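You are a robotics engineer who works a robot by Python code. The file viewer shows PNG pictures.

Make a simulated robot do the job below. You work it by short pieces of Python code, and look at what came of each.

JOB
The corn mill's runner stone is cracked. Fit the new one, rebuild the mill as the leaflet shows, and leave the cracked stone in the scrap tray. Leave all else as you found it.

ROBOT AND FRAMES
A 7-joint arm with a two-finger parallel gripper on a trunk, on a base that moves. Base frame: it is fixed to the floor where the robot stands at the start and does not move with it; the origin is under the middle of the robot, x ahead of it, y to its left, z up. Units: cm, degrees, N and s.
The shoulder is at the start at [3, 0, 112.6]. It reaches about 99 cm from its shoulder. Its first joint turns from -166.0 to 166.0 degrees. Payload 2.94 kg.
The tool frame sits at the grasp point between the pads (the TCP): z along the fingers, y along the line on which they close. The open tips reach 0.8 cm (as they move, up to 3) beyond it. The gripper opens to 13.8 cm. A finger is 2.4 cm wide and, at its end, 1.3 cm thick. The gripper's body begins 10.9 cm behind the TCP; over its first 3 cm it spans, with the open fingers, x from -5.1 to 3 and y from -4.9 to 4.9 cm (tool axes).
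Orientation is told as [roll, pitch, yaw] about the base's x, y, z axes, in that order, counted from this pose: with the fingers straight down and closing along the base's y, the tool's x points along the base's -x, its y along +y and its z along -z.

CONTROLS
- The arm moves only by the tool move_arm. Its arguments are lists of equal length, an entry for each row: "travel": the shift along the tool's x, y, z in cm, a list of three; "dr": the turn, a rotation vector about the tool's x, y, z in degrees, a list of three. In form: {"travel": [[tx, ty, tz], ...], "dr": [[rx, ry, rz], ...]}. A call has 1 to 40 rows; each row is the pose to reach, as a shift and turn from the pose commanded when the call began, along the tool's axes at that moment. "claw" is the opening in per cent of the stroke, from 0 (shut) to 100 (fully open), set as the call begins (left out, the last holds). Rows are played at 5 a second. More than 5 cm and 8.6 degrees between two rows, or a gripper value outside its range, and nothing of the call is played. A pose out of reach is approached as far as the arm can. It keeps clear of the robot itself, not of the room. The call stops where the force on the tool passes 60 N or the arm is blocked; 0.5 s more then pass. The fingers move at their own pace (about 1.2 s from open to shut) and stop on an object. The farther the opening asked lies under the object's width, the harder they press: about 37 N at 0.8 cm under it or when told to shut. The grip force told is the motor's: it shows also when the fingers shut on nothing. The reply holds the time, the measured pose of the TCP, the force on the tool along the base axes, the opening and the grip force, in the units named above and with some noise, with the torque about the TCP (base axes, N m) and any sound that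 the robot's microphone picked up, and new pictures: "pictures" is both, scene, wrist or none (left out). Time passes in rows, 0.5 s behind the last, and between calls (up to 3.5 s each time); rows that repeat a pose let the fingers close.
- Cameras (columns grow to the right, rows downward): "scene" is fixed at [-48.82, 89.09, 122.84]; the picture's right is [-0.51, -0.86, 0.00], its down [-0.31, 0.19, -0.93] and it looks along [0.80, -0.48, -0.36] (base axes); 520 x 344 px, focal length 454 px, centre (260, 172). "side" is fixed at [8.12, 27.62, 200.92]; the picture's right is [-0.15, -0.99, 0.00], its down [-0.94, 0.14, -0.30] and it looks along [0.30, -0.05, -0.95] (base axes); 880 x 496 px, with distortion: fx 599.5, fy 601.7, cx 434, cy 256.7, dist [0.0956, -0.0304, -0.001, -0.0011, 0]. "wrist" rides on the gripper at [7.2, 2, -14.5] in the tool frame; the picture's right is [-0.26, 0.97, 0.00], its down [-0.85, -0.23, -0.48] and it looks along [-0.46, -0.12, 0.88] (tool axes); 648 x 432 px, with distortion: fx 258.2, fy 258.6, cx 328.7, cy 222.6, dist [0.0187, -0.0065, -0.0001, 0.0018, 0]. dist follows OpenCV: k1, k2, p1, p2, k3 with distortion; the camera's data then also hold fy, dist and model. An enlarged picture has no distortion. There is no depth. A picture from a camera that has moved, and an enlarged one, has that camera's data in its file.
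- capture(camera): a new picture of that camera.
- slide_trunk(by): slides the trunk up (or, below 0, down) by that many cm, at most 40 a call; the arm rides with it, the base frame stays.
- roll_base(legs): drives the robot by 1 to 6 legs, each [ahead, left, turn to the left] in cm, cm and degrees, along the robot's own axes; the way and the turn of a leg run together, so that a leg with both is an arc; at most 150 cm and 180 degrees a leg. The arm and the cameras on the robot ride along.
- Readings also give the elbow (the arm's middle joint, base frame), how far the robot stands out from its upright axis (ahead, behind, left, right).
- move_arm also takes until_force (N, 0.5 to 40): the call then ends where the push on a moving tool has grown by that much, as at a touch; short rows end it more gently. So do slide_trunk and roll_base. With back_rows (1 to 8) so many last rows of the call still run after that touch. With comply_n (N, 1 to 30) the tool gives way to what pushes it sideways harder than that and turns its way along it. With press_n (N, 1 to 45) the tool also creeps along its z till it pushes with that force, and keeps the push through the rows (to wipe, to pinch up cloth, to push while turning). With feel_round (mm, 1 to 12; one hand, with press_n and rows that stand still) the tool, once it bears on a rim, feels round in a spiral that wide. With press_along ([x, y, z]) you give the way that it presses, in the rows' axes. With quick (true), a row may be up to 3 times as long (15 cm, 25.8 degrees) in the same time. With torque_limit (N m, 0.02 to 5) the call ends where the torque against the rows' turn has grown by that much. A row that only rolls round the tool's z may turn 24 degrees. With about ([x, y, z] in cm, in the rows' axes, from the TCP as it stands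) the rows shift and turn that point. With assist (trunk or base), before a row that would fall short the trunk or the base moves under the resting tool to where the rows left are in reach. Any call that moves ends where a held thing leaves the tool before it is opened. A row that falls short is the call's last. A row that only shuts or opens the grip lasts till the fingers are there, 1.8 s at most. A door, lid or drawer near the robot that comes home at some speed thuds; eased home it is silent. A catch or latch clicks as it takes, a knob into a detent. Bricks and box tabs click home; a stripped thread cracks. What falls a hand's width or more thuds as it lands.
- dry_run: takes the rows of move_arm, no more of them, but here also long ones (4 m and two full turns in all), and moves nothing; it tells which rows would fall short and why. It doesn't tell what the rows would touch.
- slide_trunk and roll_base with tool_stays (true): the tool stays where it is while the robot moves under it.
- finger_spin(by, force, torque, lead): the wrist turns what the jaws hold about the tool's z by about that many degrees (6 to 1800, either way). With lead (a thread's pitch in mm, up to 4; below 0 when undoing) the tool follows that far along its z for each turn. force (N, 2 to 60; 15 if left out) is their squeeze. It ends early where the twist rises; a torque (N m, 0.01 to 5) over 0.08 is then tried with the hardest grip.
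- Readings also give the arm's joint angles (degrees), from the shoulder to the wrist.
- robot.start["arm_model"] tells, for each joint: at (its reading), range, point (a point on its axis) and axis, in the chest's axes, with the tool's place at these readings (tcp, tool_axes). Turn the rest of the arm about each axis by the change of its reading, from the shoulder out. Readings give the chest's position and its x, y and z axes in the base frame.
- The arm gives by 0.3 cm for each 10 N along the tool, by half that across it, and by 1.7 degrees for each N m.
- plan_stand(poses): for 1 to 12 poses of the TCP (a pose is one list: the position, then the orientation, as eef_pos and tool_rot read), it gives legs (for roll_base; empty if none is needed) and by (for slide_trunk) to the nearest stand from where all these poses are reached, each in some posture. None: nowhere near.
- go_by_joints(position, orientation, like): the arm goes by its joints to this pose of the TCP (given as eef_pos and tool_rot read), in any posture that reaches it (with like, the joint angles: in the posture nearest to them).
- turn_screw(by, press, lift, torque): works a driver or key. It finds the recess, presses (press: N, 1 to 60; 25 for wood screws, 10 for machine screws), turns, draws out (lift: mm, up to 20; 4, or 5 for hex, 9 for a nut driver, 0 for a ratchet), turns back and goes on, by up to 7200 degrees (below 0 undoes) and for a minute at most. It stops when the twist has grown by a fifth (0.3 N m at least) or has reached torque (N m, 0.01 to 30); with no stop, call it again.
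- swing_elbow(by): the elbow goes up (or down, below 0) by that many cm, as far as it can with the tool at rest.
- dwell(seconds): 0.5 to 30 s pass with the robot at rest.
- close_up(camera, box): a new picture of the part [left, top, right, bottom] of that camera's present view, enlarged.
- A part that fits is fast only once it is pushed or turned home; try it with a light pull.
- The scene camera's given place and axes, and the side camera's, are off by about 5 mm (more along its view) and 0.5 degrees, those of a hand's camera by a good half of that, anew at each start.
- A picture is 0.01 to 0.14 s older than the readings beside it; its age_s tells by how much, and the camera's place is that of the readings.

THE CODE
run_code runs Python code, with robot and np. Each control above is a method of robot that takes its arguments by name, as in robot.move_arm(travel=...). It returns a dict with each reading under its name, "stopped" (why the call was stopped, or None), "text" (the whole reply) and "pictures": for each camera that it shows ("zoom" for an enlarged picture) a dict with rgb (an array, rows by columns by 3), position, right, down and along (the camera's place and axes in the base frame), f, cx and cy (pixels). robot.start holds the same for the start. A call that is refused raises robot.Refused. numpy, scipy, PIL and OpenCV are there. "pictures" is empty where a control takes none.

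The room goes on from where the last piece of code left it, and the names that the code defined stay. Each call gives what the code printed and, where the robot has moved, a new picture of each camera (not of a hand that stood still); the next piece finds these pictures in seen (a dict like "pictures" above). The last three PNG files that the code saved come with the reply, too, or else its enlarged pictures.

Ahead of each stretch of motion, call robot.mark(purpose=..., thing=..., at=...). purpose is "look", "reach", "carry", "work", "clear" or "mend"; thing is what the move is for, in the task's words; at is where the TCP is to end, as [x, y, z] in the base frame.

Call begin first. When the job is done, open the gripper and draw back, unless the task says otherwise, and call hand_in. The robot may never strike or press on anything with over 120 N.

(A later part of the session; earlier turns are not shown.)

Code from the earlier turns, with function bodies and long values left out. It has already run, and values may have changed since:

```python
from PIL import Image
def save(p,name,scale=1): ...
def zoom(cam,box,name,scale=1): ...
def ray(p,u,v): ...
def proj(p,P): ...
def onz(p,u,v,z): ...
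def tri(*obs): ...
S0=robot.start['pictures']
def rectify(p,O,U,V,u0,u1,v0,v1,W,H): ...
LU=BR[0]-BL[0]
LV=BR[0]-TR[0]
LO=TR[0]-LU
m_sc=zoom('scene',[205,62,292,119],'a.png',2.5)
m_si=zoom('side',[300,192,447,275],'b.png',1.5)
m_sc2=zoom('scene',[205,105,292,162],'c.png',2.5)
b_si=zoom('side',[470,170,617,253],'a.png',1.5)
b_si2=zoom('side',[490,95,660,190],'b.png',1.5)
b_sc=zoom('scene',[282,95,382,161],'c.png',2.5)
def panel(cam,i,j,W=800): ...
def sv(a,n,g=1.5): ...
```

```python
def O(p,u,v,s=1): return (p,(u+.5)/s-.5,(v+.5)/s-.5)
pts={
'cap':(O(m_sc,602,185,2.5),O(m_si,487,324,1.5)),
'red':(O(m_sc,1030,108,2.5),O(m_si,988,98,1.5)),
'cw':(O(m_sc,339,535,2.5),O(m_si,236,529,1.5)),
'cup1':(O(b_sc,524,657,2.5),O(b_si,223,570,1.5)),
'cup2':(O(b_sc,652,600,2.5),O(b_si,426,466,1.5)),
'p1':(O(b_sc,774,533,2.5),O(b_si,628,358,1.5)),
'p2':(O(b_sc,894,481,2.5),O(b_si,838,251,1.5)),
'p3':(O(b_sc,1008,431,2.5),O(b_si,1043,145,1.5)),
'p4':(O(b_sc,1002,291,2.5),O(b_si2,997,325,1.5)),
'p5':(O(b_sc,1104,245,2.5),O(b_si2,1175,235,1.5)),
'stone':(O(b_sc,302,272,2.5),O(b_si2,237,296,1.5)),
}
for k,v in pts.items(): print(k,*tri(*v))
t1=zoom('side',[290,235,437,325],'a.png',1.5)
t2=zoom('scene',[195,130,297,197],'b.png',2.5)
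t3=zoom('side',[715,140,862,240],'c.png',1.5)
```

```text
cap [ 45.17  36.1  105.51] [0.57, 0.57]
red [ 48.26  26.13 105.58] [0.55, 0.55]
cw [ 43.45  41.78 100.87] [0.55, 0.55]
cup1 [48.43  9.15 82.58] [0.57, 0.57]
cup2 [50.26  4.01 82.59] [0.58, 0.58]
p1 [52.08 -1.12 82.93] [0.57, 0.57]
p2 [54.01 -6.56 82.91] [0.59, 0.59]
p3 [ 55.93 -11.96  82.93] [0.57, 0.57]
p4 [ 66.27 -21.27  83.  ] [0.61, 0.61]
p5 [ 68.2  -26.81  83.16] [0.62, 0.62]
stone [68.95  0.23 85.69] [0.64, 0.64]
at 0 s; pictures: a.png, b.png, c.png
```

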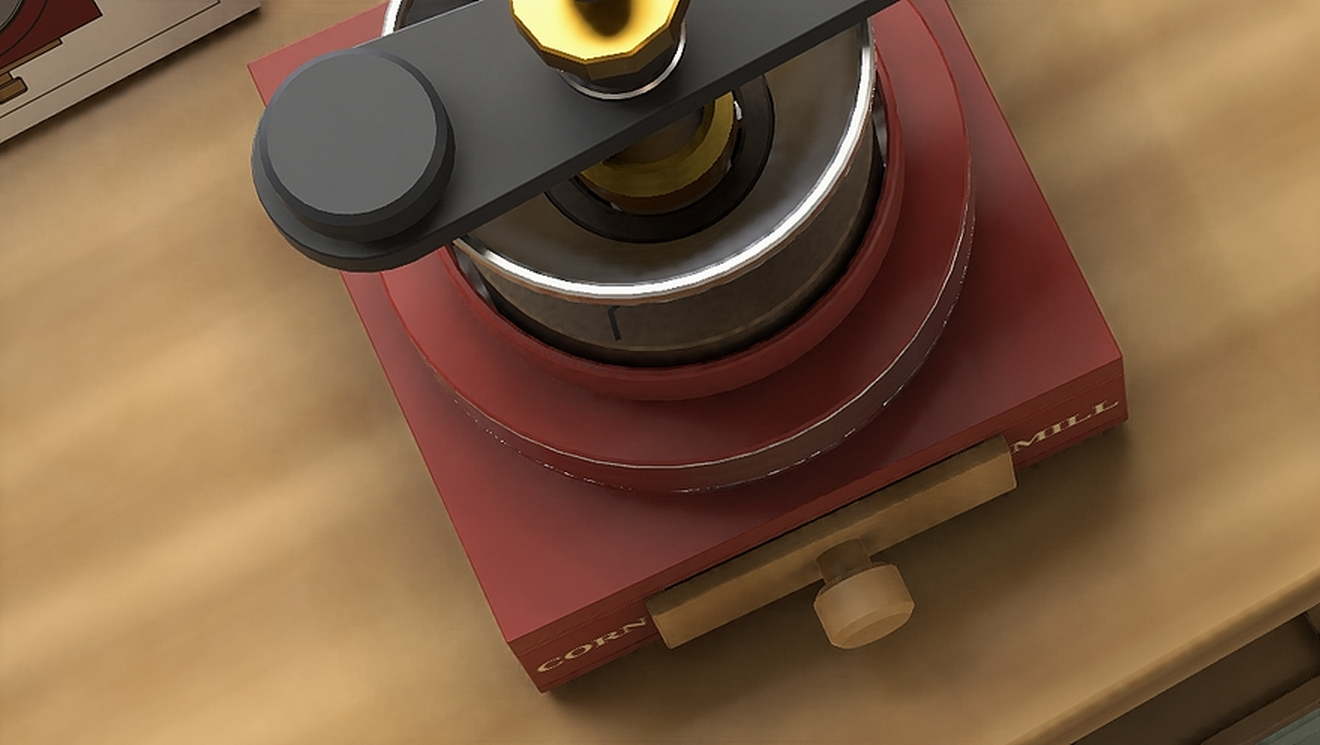

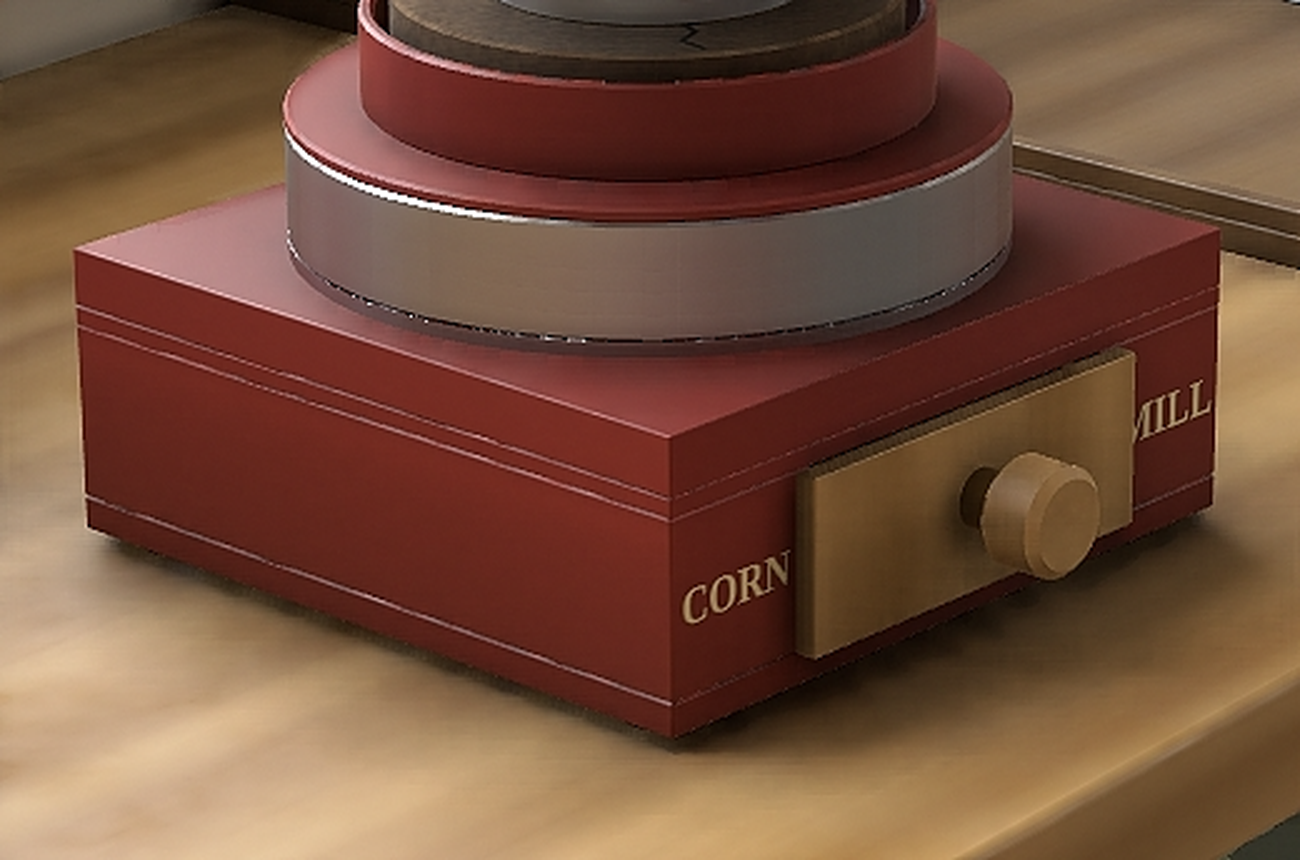

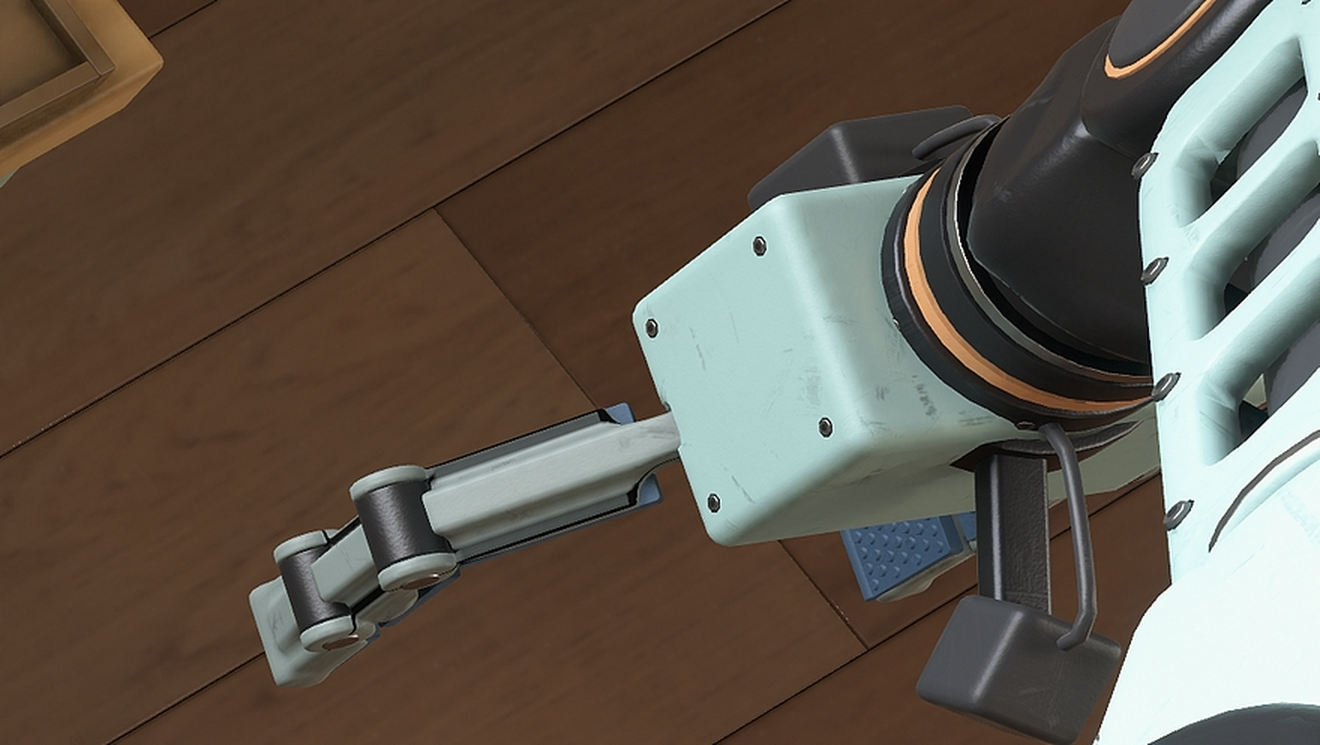

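```python
c1=tri(O(t2,670,437,2.5),O(t1,508,642,1.5));c2=tri(O(t2,1220,227,2.5),O(t1,1123,354,1.5));c3=tri(O(t2,74,249,2.5),O(t1,247,66,1.5));c4=tri(O(t2,673,738,2.5),O(t1,541,692,1.5))
print(c1,c2,c3,c4,(c2[0]+c3[0])/2,np.linalg.norm(c1[0]-c2[0]),np.linalg.norm(c1[0]-c3[0]))
def prof(p,ul,ur,v,s,ax):
    out=[]
    o=np.array(p['position']); n=np.array([ax[0]-o[0],ax[1]-o[1],0]);D=np.linalg.norm(n);n/=D
    for u in(ul,ur):
        o,d=ray(*O(p,u,v,s)); out.append(o+d*D/(d@n))
    return 'dia %.2f'%np.linalg.norm(out[0]-out[1]),(out[0]+out[1])/2
ax=(45.17,36.1)
for n,a in dict(captop=(572,632,185),capsh=(551,653,208),capbot=(553,653,279),nuttop=(487,720,323),nutbot=(488,720,392),nutneck=(547,660,422),w1top=(509,697,429),w1bot=(509,697,446),spr=(525,689,500),w2top=(512,700,541),w2bot=(512,700,558),hoprim=(275,943,662),tube=(525,690,690)).items(): print(n,prof(m_sc,*a,2.5,ax))
for n,a in dict(hoprimbot=(275,943,47),necktop=(414,805,285),neckbot=(415,805,350),stonetop=(307,912,362),redtop=(270,948,385),redbot=(273,948,485),pantop=(184,1038,510),panbot=(187,1038,650)).items(): print(n,prof(m_sc2,*a,2.5,ax))
for n,a in dict(collartop=(192,412,274),collarbot=(192,412,316),stonetop=(105,497,322),stonebot=(104,494,412)).items(): print(n,prof(b_sc,*a,2.5,(68.95,.23)))
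for n,a in dict(pegtop=(756,792,533),pedtop=(735,811,545),pedbot=(735,811,575)).items(): print(n,prof(b_sc,*a,2.5,(52.08,-1.12)))
for n,a in dict(pegtop=(1088,1120,245),pedbot=(1087,1119,285)).items(): print(n,prof(b_sc,*a,2.5,(68.2,-26.81)))
g1=zoom('scene',[420,20,510,100],'a.png',2.5)
g2=zoom('wrist',[400,130,648,340],'b.png',2)
g3=zoom('side',[380,0,730,280],'c.png',1.5)
```

```text
(array([35.32, 41.28, 87.06]), [0.56, 0.56]) (array([40.04, 26.13, 87.14]), [0.55, 0.55]) (array([50.35, 46.07, 87.08]), [0.63, 0.63]) (array([35.34, 41.28, 81.22]), [0.55, 0.55]) [45.19 36.1  87.11] 15.868115718120242 15.76939383810181
captop ('dia 0.94', array([ 45.44,  36.58, 105.66]))
capsh ('dia 1.61', array([ 45.44,  36.58, 105.3 ]))
capbot ('dia 1.58', array([ 45.44,  36.58, 104.19]))
nuttop ('dia 3.70', array([ 45.44,  36.58, 103.5 ]))
nutbot ('dia 3.69', array([ 45.44,  36.58, 102.4 ]))
nutneck ('dia 1.80', array([ 45.45,  36.59, 101.92]))
w1top ('dia 3.00', array([ 45.45,  36.6 , 101.81]))
w1bot ('dia 3.00', array([ 45.45,  36.6 , 101.54]))
spr ('dia 2.63', array([ 45.43,  36.56, 100.67]))
w2top ('dia 3.02', array([ 45.44,  36.58, 100.01]))
w2bot ('dia 3.02', array([45.44, 36.58, 99.73]))
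hoprim ('dia 10.79', array([45.42, 36.55, 98.03]))
tube ('dia 2.67', array([45.44, 36.58, 97.57]))
hoprimbot ('dia 10.81', array([45.43, 36.55, 97.58]))
necktop ('dia 6.41', array([45.45, 36.59, 93.61]))
neckbot ('dia 6.41', array([45.45, 36.59, 92.51]))
stonetop ('dia 9.96', array([45.45, 36.6 , 92.31]))
redtop ('dia 11.17', array([45.46, 36.61, 91.92]))
redbot ('dia 11.19', array([45.45, 36.61, 90.2 ]))
pantop ('dia 14.17', array([45.45, 36.6 , 89.77]))
panbot ('dia 14.23', array([45.45, 36.6 , 87.32]))
collartop ('dia 5.58', array([69.33,  0.74, 85.73]))
collarbot ('dia 5.59', array([69.31,  0.71, 84.63]))
stonetop ('dia 9.97', array([69.33,  0.73, 84.47]))
stonebot ('dia 9.98', array([69.31,  0.71, 82.1 ]))
pegtop ('dia 0.83', array([52.46, -0.7 , 82.97]))
pedtop ('dia 1.76', array([52.46, -0.69, 82.68]))
pedbot ('dia 1.76', array([52.43, -0.73, 81.95]))
pegtop ('dia 0.86', array([ 68.64, -26.36,  83.18]))
pedbot ('dia 0.87', array([ 68.59, -26.41,  82.04]))
at 0 s; pictures: a.png, b.png, c.png
```

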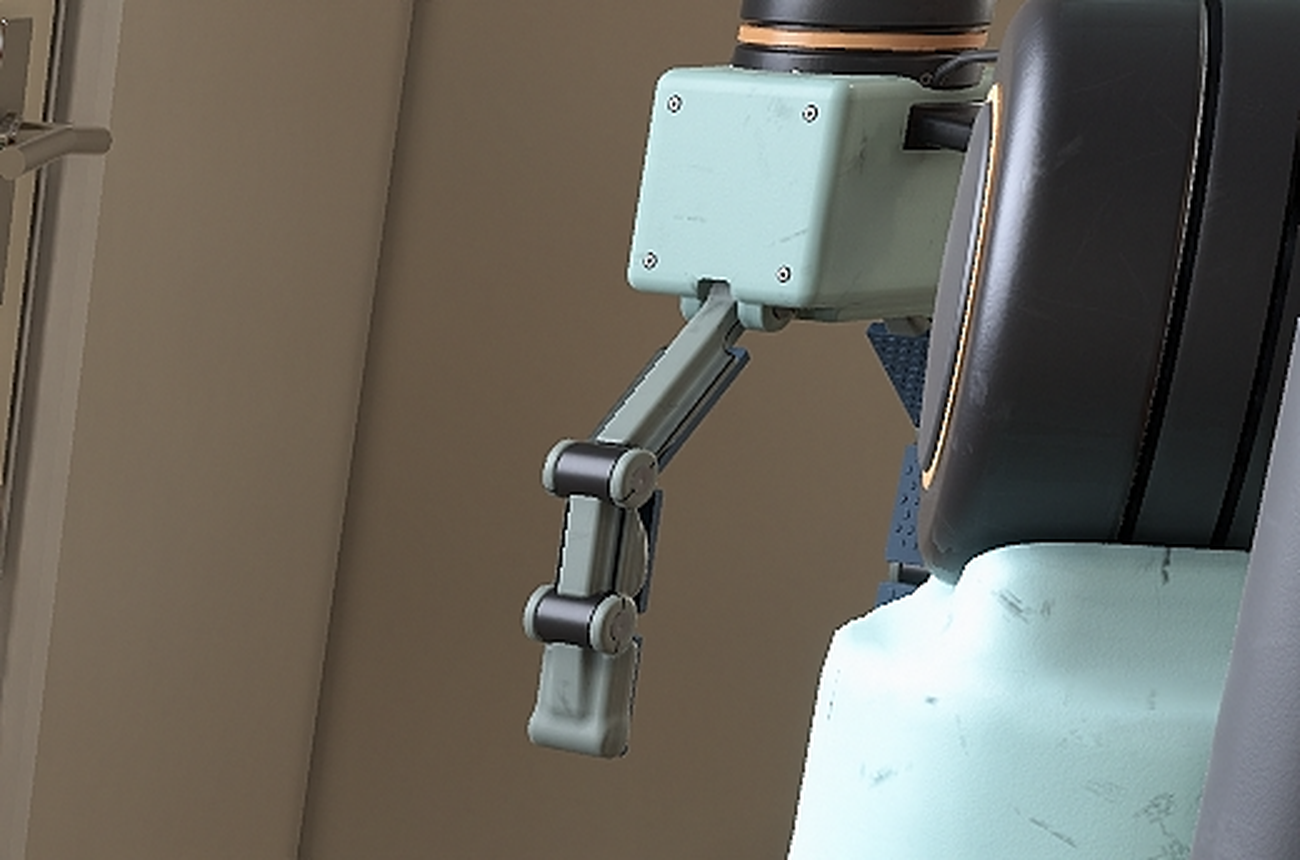

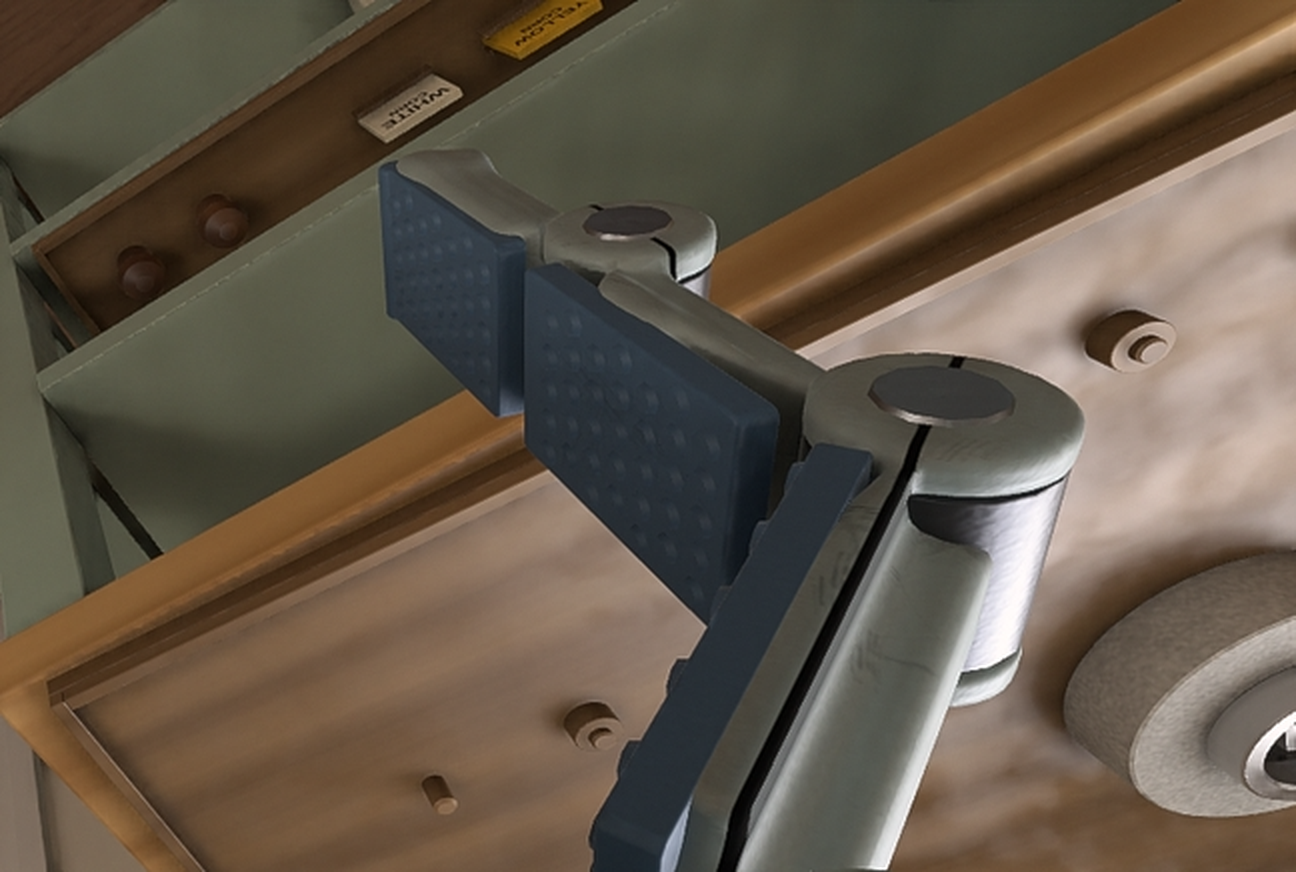

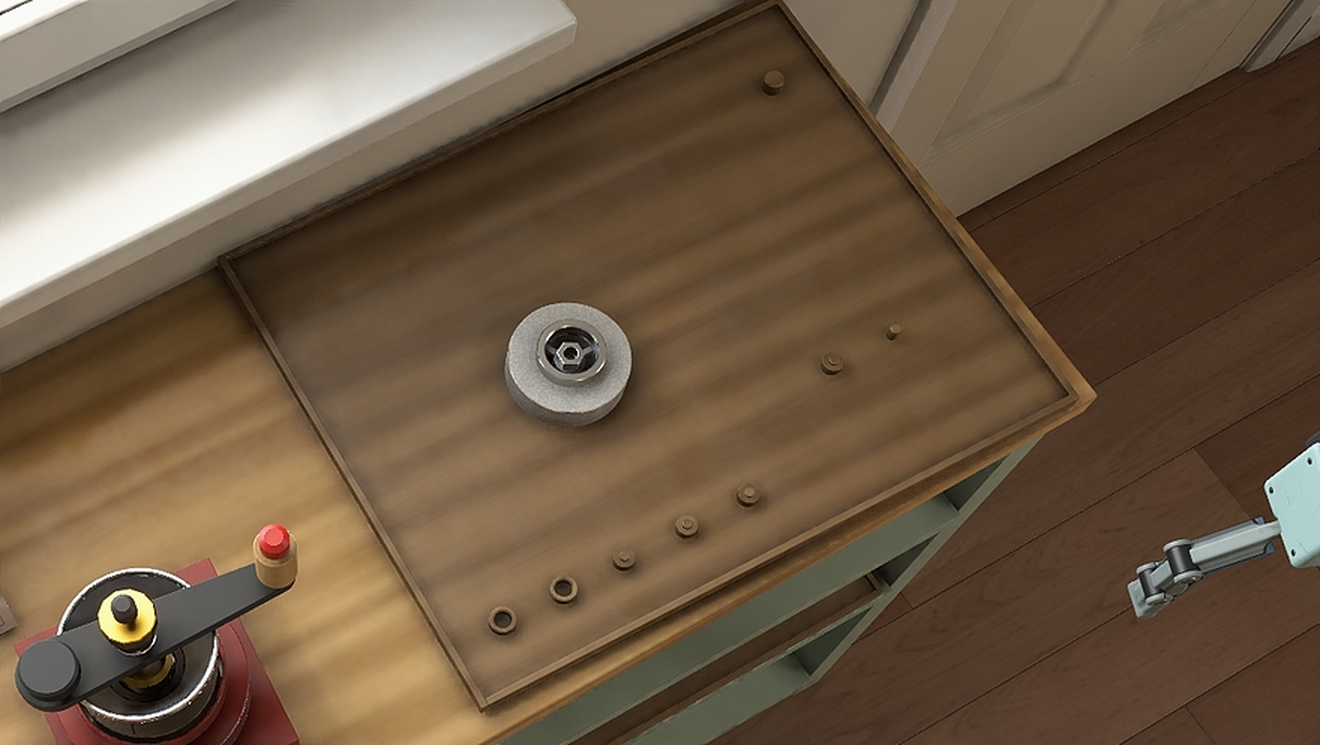

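```python
si,sc=S0['side'],S0['scene']
for a,b in [((183,339),(103,208)),((216,411),(155,232)),((121,461),(58,274)),((90,384),(11,245))]:
    print(tri((si,*a),(sc,*b)))
for a in [(717,150),(130,489),(420,318)]: 
    P=onz(si,*a,80.8);print('edge',P,P[:2]@[.943,.334])
for a in [(470,402),(505,397),(575,386),(610,382)]:
    P=onz(si,*a,10);print('wheel',P,P[:2]@[.943,.334])
print('prop',onz(*O(g3,775,79,1.5),83.2))
print('sill',tri(O(m_sc,1095,78,2.5),O(g3,575,22,1.5)))
poses=[[45.2,36.1,116,0,0,-29],[45.2,36.1,102,0,0,-73],[69,0.2,88,0,0,-29],[69,0.2,100,0,0,-29],[56,-12,85,0,0,-29],[23,75,87,0,0,0],[23,75,98,0,0,0]]
print(robot.plan_stand(poses=poses)['text'])
zoom('side',[400,300,700,496],'a.png',1.3);zoom('scene',[300,170,520,344],'b.png',2)
```

```text
(array([35.82, 73.39, 83.61]), [0.85, 0.85])
(array([21.38, 67.71, 83.49]), [0.89, 0.89])
(array([15.34, 84.48, 83.95]), [1.01, 1.01])
(array([29.91, 90.17, 83.37]), [0.64, 0.64])
edge [ 60.15 -42.64  80.8 ] 42.48175295358212
edge [10.1  83.24 80.8 ] 37.32483033300524
edge [33.04 26.7  80.8 ] 40.07235596756961
wheel [19.49 14.62 10.  ] 23.26043175118071
wheel [19.36  3.67 10.  ] 19.478688616003204
wheel [ 19.47 -18.39  10.  ] 12.217471589499446
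wheel [ 19.12 -29.32  10.  ] 8.238102810336457
prop [ 92.77 -23.11  83.2 ]
sill (array([89.19, -2.13, 98.91]), [0.68, 0.68])
legs: [[7.5, 7.5, 0.0], [0.0, 0.0, 60.0]]
by: 10.0
at 0 s; pictures: scene, wrist, side, a.png, b.png
```

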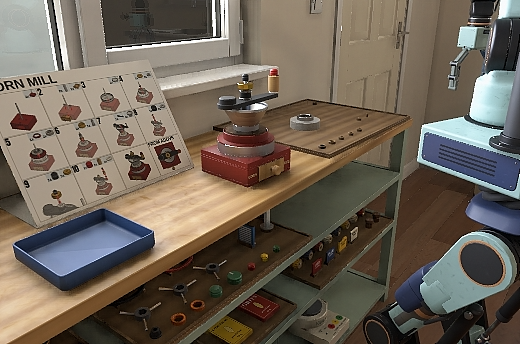

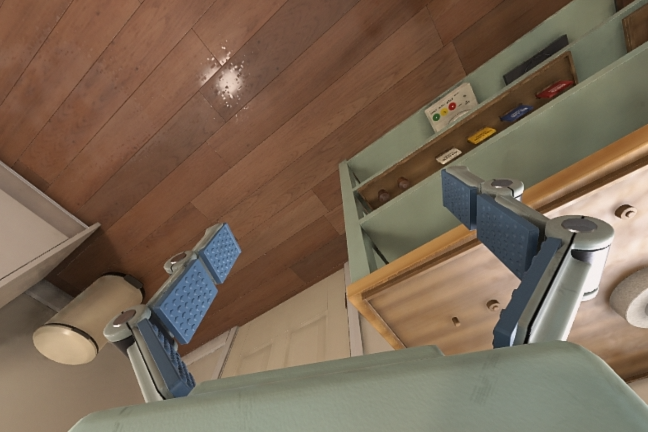

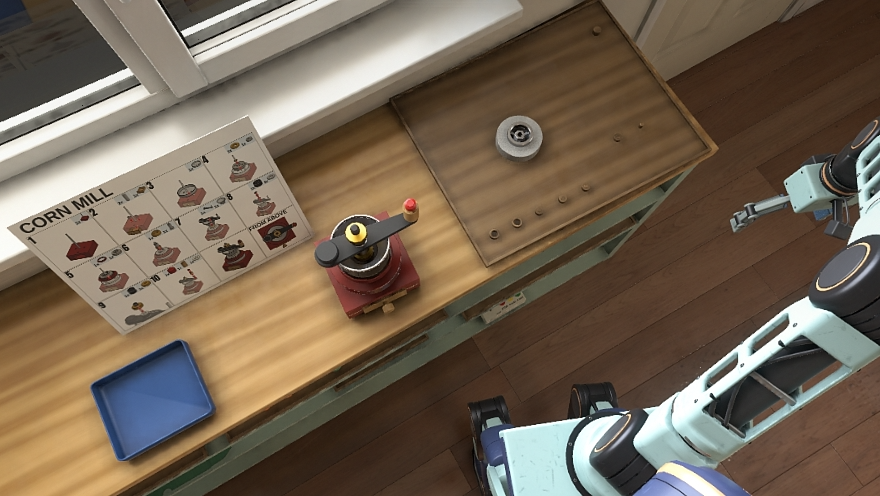

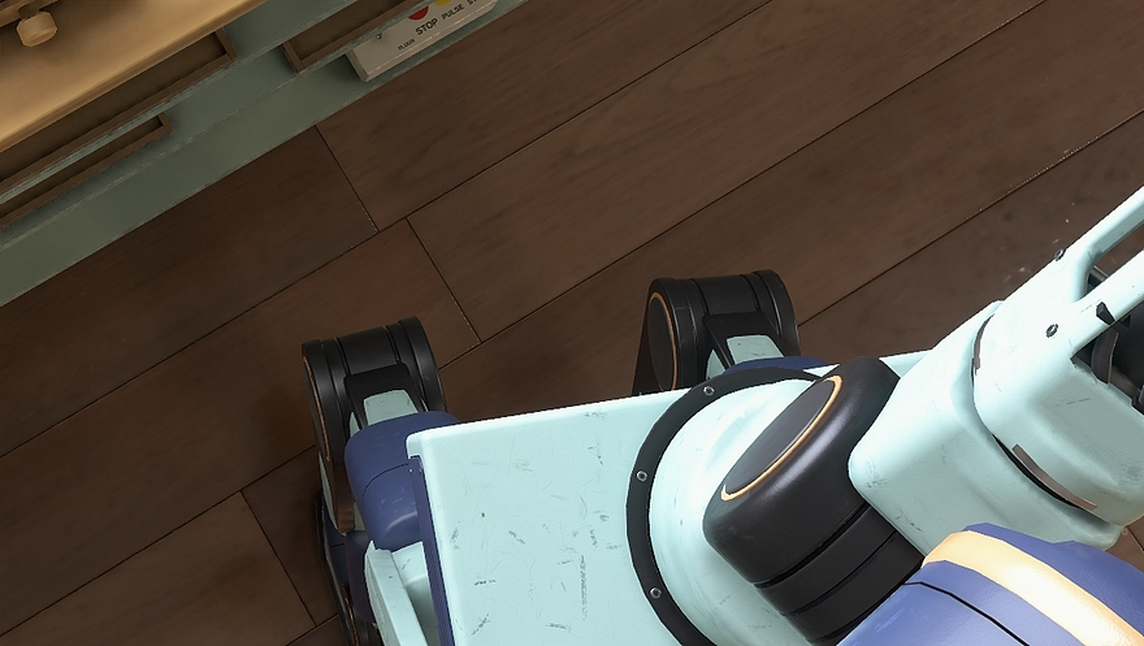

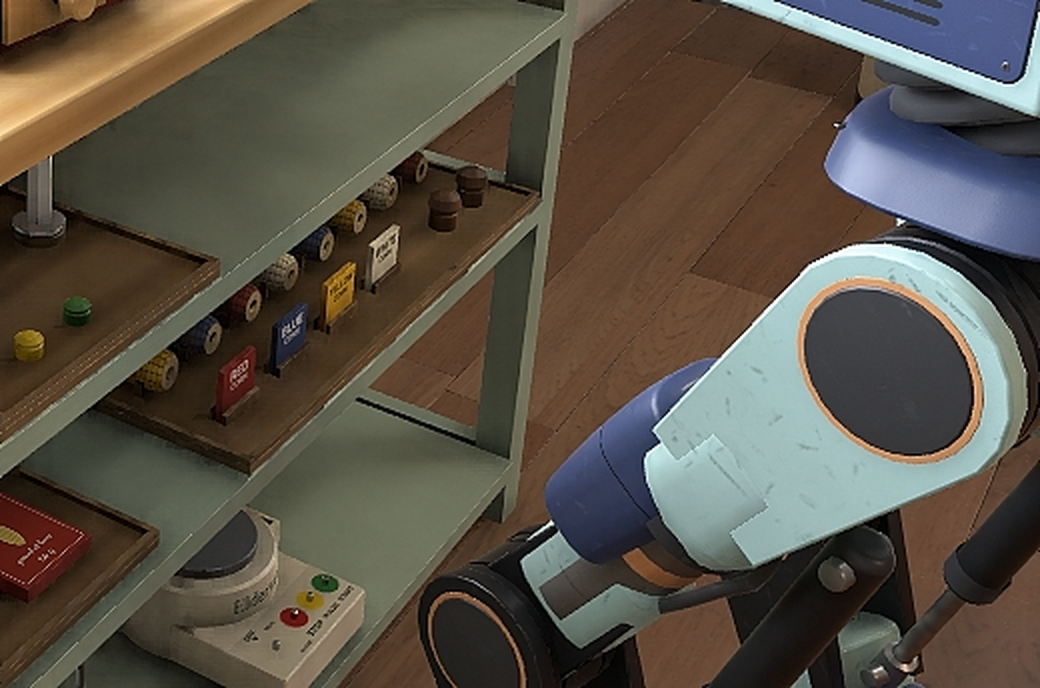

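```python
from scipy.spatial.transform import Rotation as Rot, Slerp
R0=np.diag([-1.,1,-1])
def Rof(rpy): return Rot.from_euler('xyz',rpy,degrees=True).as_matrix()@R0
def rpyof(R): return Rot.from_matrix(R@R0.T).as_euler('xyz',degrees=True)
robot.mark(purpose='reach',thing='cap on the corn mill spindle',at=[45.2,36.1,107.5])
r=robot.roll_base(legs=[[2,13,0]])
print(r['text'])
last=r
for k in range(4):
    c=robot.capture(camera='wrist'); p=c['pictures']['wrist']; print(list(p['position']),list(p['along']),list(p['right']))
print(c['text'],c.keys())
```

```text
t: 1.9
eef_pos: [41.25, -26.83, 95.96]
tool_rot: [0.0, 0.0, 0.0]
wrist_force: [0.7, -0.7, -0.3]
wrist_torque: [0.05, 0.02, -0.01]
gripper_width: 13.8
gripper_force: 0.0
joint angles: [53.8, 34.7, 8.5, 90.3, -5.9, 55.4, -43.4]
elbow: [19.21, -5.46, 140.25]
trunk travel left (down, up): [-34.6, 10.8]
robot x, y, heading: [1.8, 12.8, 0.2]
stands out: [44.5, 28.3, 28.8, 49.2]
chest position: [1.94, 13.28, 112.58]
chest axes: [[1.0, 0.0, 0.0], [0.0, 1.0, 0.0002], [0.0, -0.0002, 1.0]]
[np.float64(34.15), np.float64(-24.7), np.float64(110.56)] [np.float64(0.46), np.float64(-0.1263), np.float64(-0.8789)] [np.float64(0.2634), np.float64(0.9647), np.float64(-0.0009)]
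[np.float64(34.15), np.float64(-24.7), np.float64(110.56)] [np.float64(0.46), np.float64(-0.1263), np.float64(-0.8789)] [np.float64(0.2634), np.float64(0.9647), np.float64(-0.0009)]
[np.float64(34.15), np.float64(-24.7), np.float64(110.56)] [np.float64(0.46), np.float64(-0.1263), np.float64(-0.8789)] [np.float64(0.2634), np.float64(0.9647), np.float64(-0.0009)]
[np.float64(34.15), np.float64(-24.7), np.float64(110.56)] [np.float64(0.46), np.float64(-0.1263), np.float64(-0.8789)] [np.float64(0.2634), np.float64(0.9647), np.float64(-0.0009)]
taken dict_keys(['stopped', 'text', 'taken', 'pictures'])
at 2 s; pictures: scene, wrist, side
```

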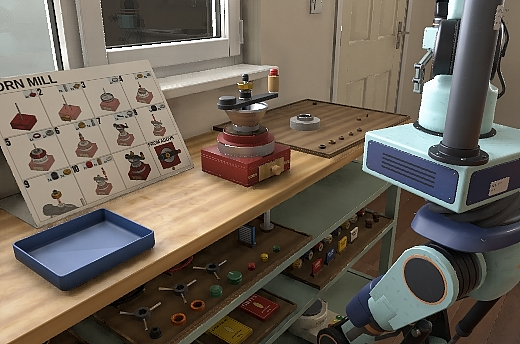

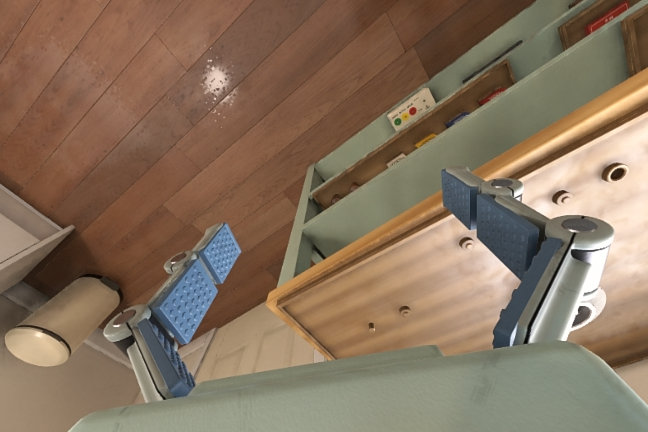

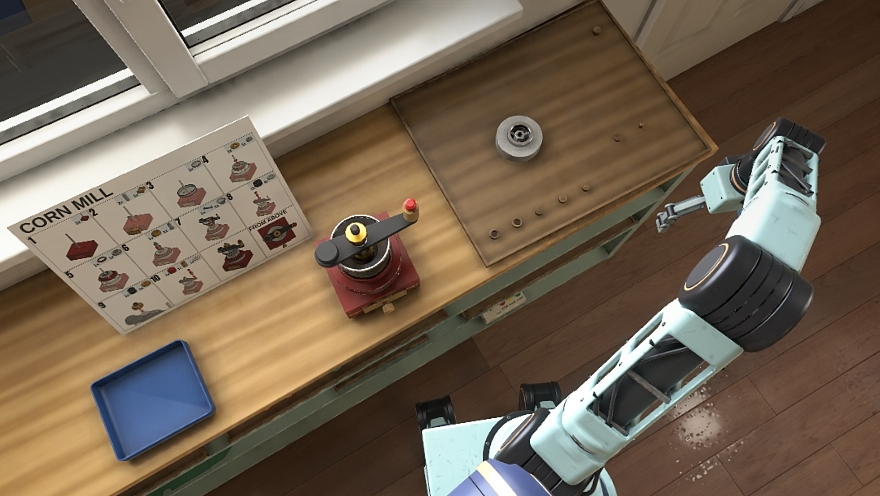

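```python
w1a=zoom('wrist',[450,150,640,270],'a.png',2)
w1b=zoom('wrist',[260,265,420,365],'b.png',2)
s1=zoom('side',[645,150,792,235],'c.png',1.5)
W0=S0['wrist'];W1=seen['wrist']
def toolcam(p,r):
    R=Rof(r['tool_rot']); return R.T@(p['position']-np.array(r['eef_pos'])), np.array([R.T@p[k] for k in('right','down','along')])
with np.printoptions(precision=4): print(toolcam(W0,robot.start),toolcam(W1,last))
```

```text
(array([  7.11,   1.9 , -14.46]), array([[-0.2625,  0.9649, -0.0009],
       [-0.8485, -0.2312, -0.4759],
       [-0.4594, -0.1242,  0.8795]])) (array([  7.1 ,   2.13, -14.6 ]), array([[-0.2634,  0.9647,  0.0009],
       [-0.848 , -0.2311, -0.477 ],
       [-0.46  , -0.1263,  0.8789]]))
at 2 s; pictures: a.png, b.png, c.png
```

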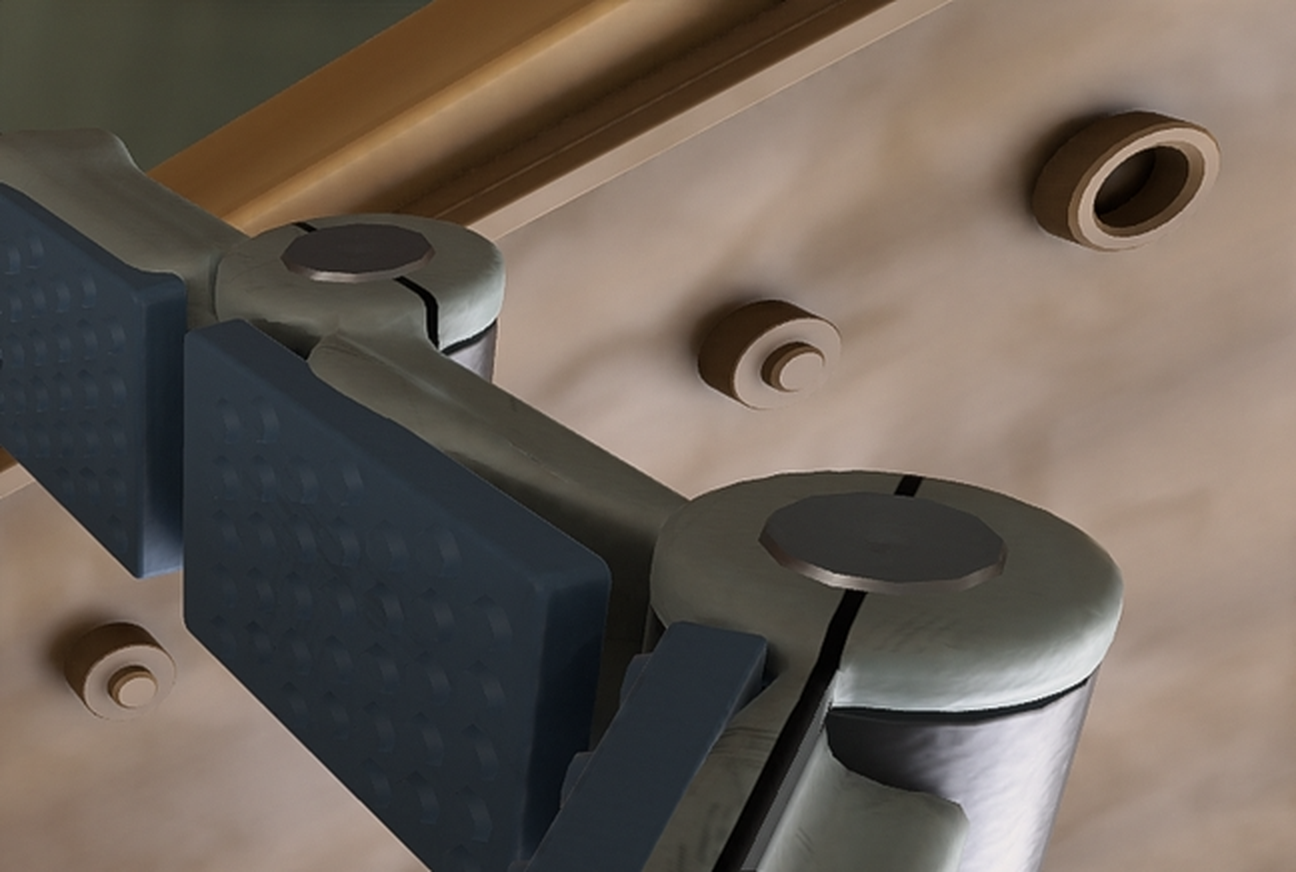

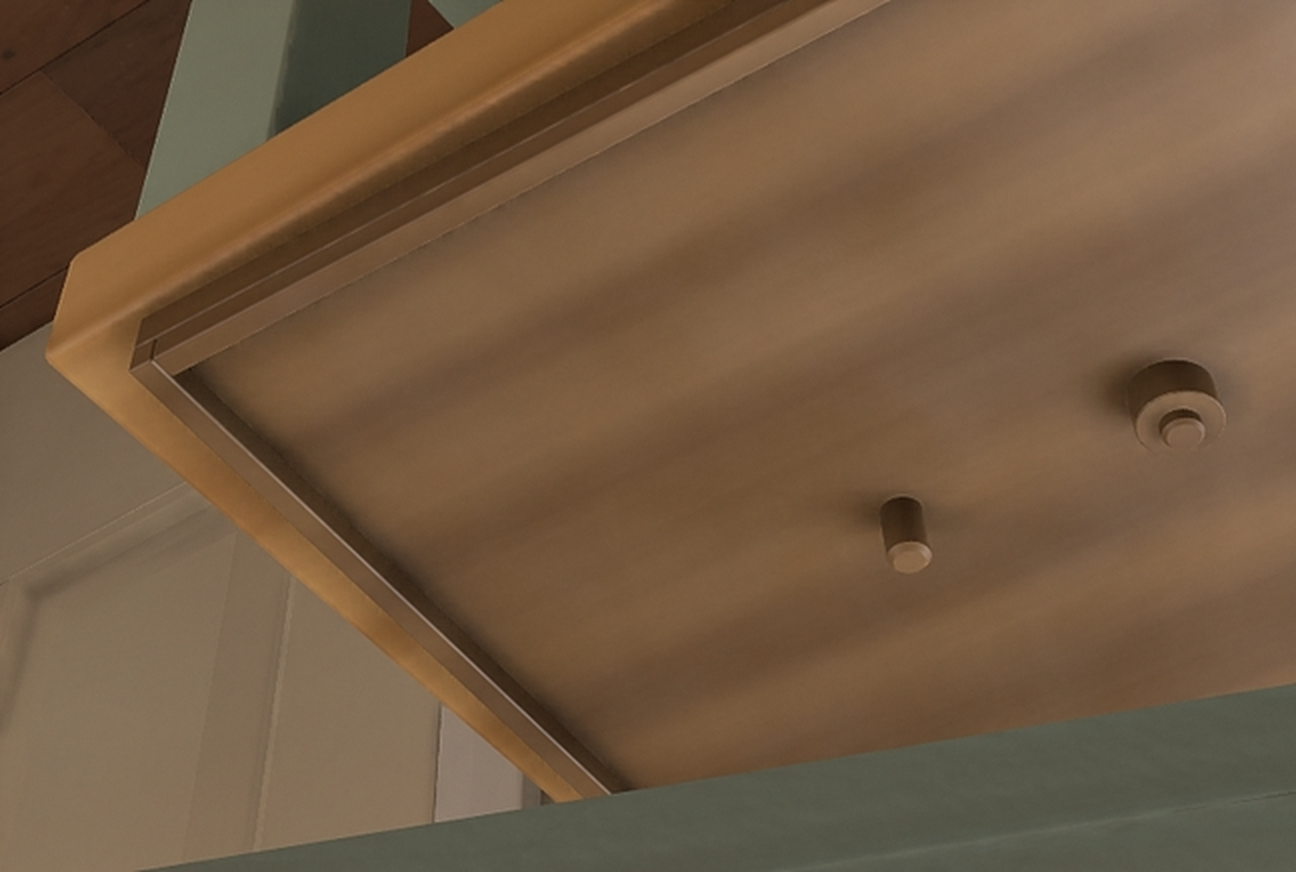

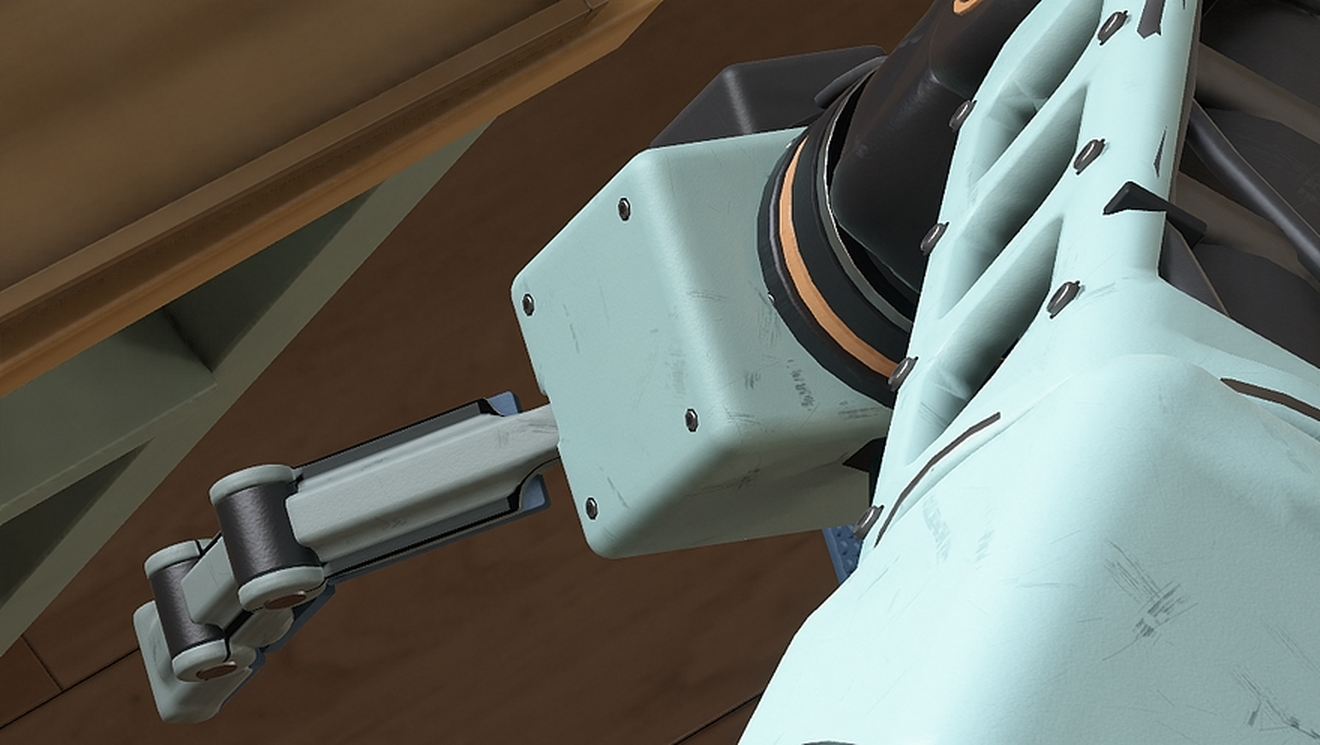

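```python
OBS=[]  # (point name, camera name, picture, u, v, tool pose or None)
def ob(name,cam,p,u,v,s=1,pose=None):
    _,a,b=O(p,u,v,s); OBS.append((name,cam,{k:x for k,x in p.items() if k!='rgb'},a,b,pose))
for k,(a,b) in pts.items(): ob(k,'scene',*a); ob(k,'side',*b)
for n,a,b in [('c1',(670,437),(508,642)),('c2',(1220,227),(1123,354)),('c3',(74,249),(247,66)),('c4',(673,738),(541,692))]: ob(n,'scene',t2,*a,2.5);ob(n,'side',t1,*b,1.5)
PA=(np.array([39.26,-39.89,96.0]),Rof([0,0,0]));PB=(np.array([41.28,-26.78,96.0]),Rof([0,0,0]))
for n,a in [('cup2',(1144,187)),('p1',(802,371)),('p3',(138,688))]: ob(n,'wrist',w1a,*a,2,PB)
for n,a in [('p4',(1183,434)),('p5',(909,558))]: ob(n,'wrist',w1b,*a,2,PB)
for n,a in [('p3',(1154,351)),('p4',(605,740)),('p5',(446,805))]: ob(n,'wrist',g2,*a,2,PA)
for n,a,b,c in [('T_a',(759,245),(625,209),(674,104)),('T_b',(825,427),(691,420),(810,113)),('T_c',(652,328),(529,304),(650,261)),('T_d',(714,502),(592,508),(784,274))]:
    ob(n,'side',t3,*a,1.5,PA);ob(n,'side',s1,*b,1.5,PB);ob(n,'scene',g1,*c,2.5,PA)
CMD=[PB[0].copy(),PB[1].copy()]
LOG=[]
def brief(r):
    print('t',r['t'],'cmd',CMD[0],rpyof(CMD[1]),'pos',r['eef_pos'],r['tool_rot'],'F',r['wrist_force'],'T',r['wrist_torque'],'w',r['gripper_width'],r['gripper_force'],'stop:',r['stopped'])
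    std=('t','eef_pos','tool_rot','wrist_force','wrist_torque','gripper_width','gripper_force','joint angles','elbow','trunk travel','robot x','stands out','chest')
    for l in r['text'].split('\n'):
        if not any(l.startswith(s+':') or (len(s)>4 and l.startswith(s) and s not in('wrist_force','wrist_torque')) for s in std): print('   >',l)
def rows_of(poses):
    p0,R=CMD
    return [[float(x) for x in R.T@(p-p0)] for p,_ in poses],[[float(x) for x in Rot.from_matrix(R.T@Q).as_rotvec(degrees=True)] for _,Q in poses]
def play(poses,w=None,quiet=False,**kw):
    global last
    tr,dr=rows_of(poses)
    if w is not None: kw['claw']=float(np.clip(w/13.8*100,0,100))
    r=robot.move_arm(travel=tr,dr=dr,**kw); last=r
    if r['stopped'] or any(k in kw for k in('press_n','comply_n')):
        CMD[0]=np.array(r['eef_pos']);CMD[1]=Rof(r['tool_rot'])
    else: CMD[0]=poses[-1][0].copy();CMD[1]=poses[-1][1].copy()
    LOG.append((CMD[0].copy(),CMD[1].copy(),{k:v for k,v in r.items() if k!='pictures'}))
    if not quiet: brief(r)
    return r
def path(wps,vmax=4.5,acc=1.5,rad=4.0,wmax=8.0,v_end=None):
    """wps: [x,y,z,yaw(,vmax of the leg)]; rounded corners, eased speed"""
    e=rpyof(CMD[1]); P=[np.r_[CMD[0],e[2]]];V=[]
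    for w in wps:
        q=np.array(w[:4],float); q[3]=P[-1][3]+(q[3]-P[-1][3]+180)%360-180; P.append(q);V.append(w[4] if len(w)>4 else vmax)
    D=[P[0]];VV=[V[0]];cur=P[0]
    L=lambda a,b:max(np.linalg.norm((a-b)[:3]),1e-6)
    for i in range(1,len(P)):
        if i<len(P)-1:
            r1=min(rad,0.45*L(P[i],P[i-1]));r2=min(rad,0.45*L(P[i],P[i+1]))
            a=P[i]+(P[i-1]-P[i])*r1/L(P[i],P[i-1]);b=P[i]+(P[i+1]-P[i])*r2/L(P[i],P[i+1])
        else: a=P[i]
        for t in np.linspace(0,1,200)[1:]: D.append(cur+(a-cur)*t);VV.append(V[i-1])
        if i<len(P)-1:
            for t in np.linspace(0,1,60)[1:]: D.append((1-t)**2*a+2*t*(1-t)*P[i]+t*t*b);VV.append(min(max(V[i-1],V[i]),3.0))
            cur=b
    D=np.array(D);d=np.diff(D,axis=0);ds=np.maximum(np.maximum(np.linalg.norm(d[:,:3],axis=1),np.abs(d[:,3])*4.5/wmax),1e-9)
    v=np.array(VV,float);v[0]=0.02;v[-1]=0.02
    for i in range(1,len(v)): v[i]=min(v[i],np.sqrt(v[i-1]**2+2*acc*ds[i-1]))
    for i in range(len(v)-2,-1,-1): v[i]=min(v[i],np.sqrt(v[i+1]**2+2*acc*ds[i]))
    T=np.r_[0,np.cumsum(2*ds/(v[1:]+v[:-1]))];n=max(1,int(np.ceil(T[-1])))
    out=[]
    for k in range(1,n+1):
        q=[np.interp(T[-1]*k/n,T,D[:,j]) for j in range(4)]
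        out.append((np.array(q[:3]),Rof([e[0]*(1-k/n)+TILT[0]*k/n,e[1]*(1-k/n)+TILT[1]*k/n,q[3]])))
    return out
TILT=[0.,0.]
def go(wps,w=None,vmax=4.5,acc=1.5,rad=4.0,**kw): return play(path(wps,vmax,acc,rad),w,**kw)
def dry(wps,**kw):
    tr,dr=rows_of(path(wps,**kw)); print(len(tr),robot.dry_run(travel=tr,dr=dr)['text'])
wp=[[48,8,113,-17],[45.2,36.1,112.5,-29]]
dry(wp,rad=14)
r=go(wp,w=4.2,rad=14); print(r['text'])
```

```text
22 every row is in reach
t 6.9 cmd [ 45.2  36.1 112.5] [  0.   0. -29.] pos [45.2, 36.19, 112.3] [0.2, -0.2, -28.9] F [-0.2, -0.7, -1.1] T [-0.01, 0.01, 0.0] w 4.13 0.0 stop: None
   > joints allow a turn about the tool's z of: [110.0, -280.0]
t: 6.9
eef_pos: [45.2, 36.19, 112.3]
tool_rot: [0.2, -0.2, -28.9]
wrist_force: [-0.2, -0.7, -1.1]
wrist_torque: [-0.01, 0.01, 0.0]
gripper_width: 4.13
gripper_force: 0.0
joint angles: [-3.7, 15.3, 31.7, 93.8, -8.4, 73.0, 65.8]
elbow: [17.04, 15.73, 146.5]
joints allow a turn about the tool's z of: [110.0, -280.0]
trunk travel left (down, up): [-34.6, 10.8]
robot x, y, heading: [1.81, 12.83, 0.2]
stands out: [48.3, 28.3, 30.4, 28.3]
chest position: [1.94, 13.33, 112.54]
chest axes: [[1.0, 0.0, 0.0], [0.0, 1.0, 0.0], [0.0, 0.0, 1.0]]
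at 7 s; pictures: scene, wrist, side
```

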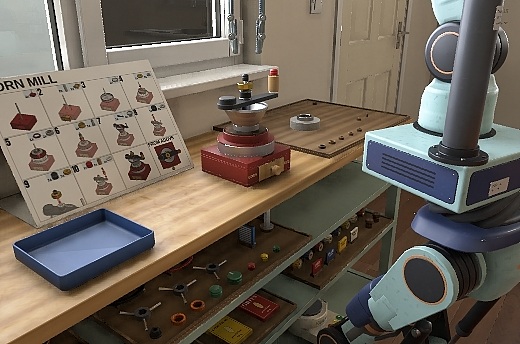

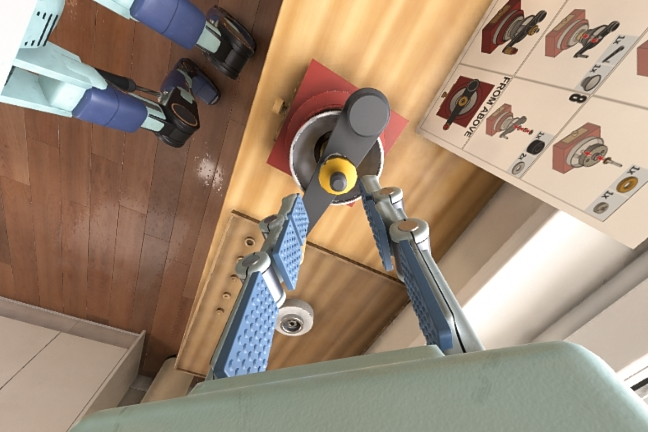

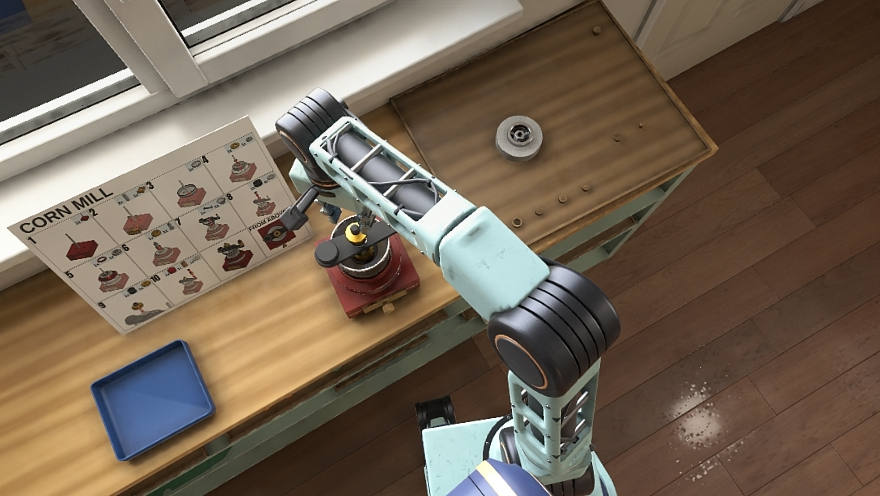

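```python
w2=zoom('wrist',[275,140,405,226],'a.png',2)
sc2=zoom('scene',[195,15,300,85],'b.png',2.5)
si2=zoom('side',[280,175,427,258],'c.png',1.5)
PC=(np.array(last['eef_pos']),Rof(last['tool_rot']))
with np.printoptions(precision=4): print(toolcam(w2,last))
```

```text
(array([  7.0568,   2.1471, -14.6973]), array([[-0.2608,  0.9654,  0.0002],
       [-0.8495, -0.2295, -0.4752],
       [-0.4587, -0.1241,  0.8799]]))
at 7 s; pictures: a.png, b.png, c.png
```

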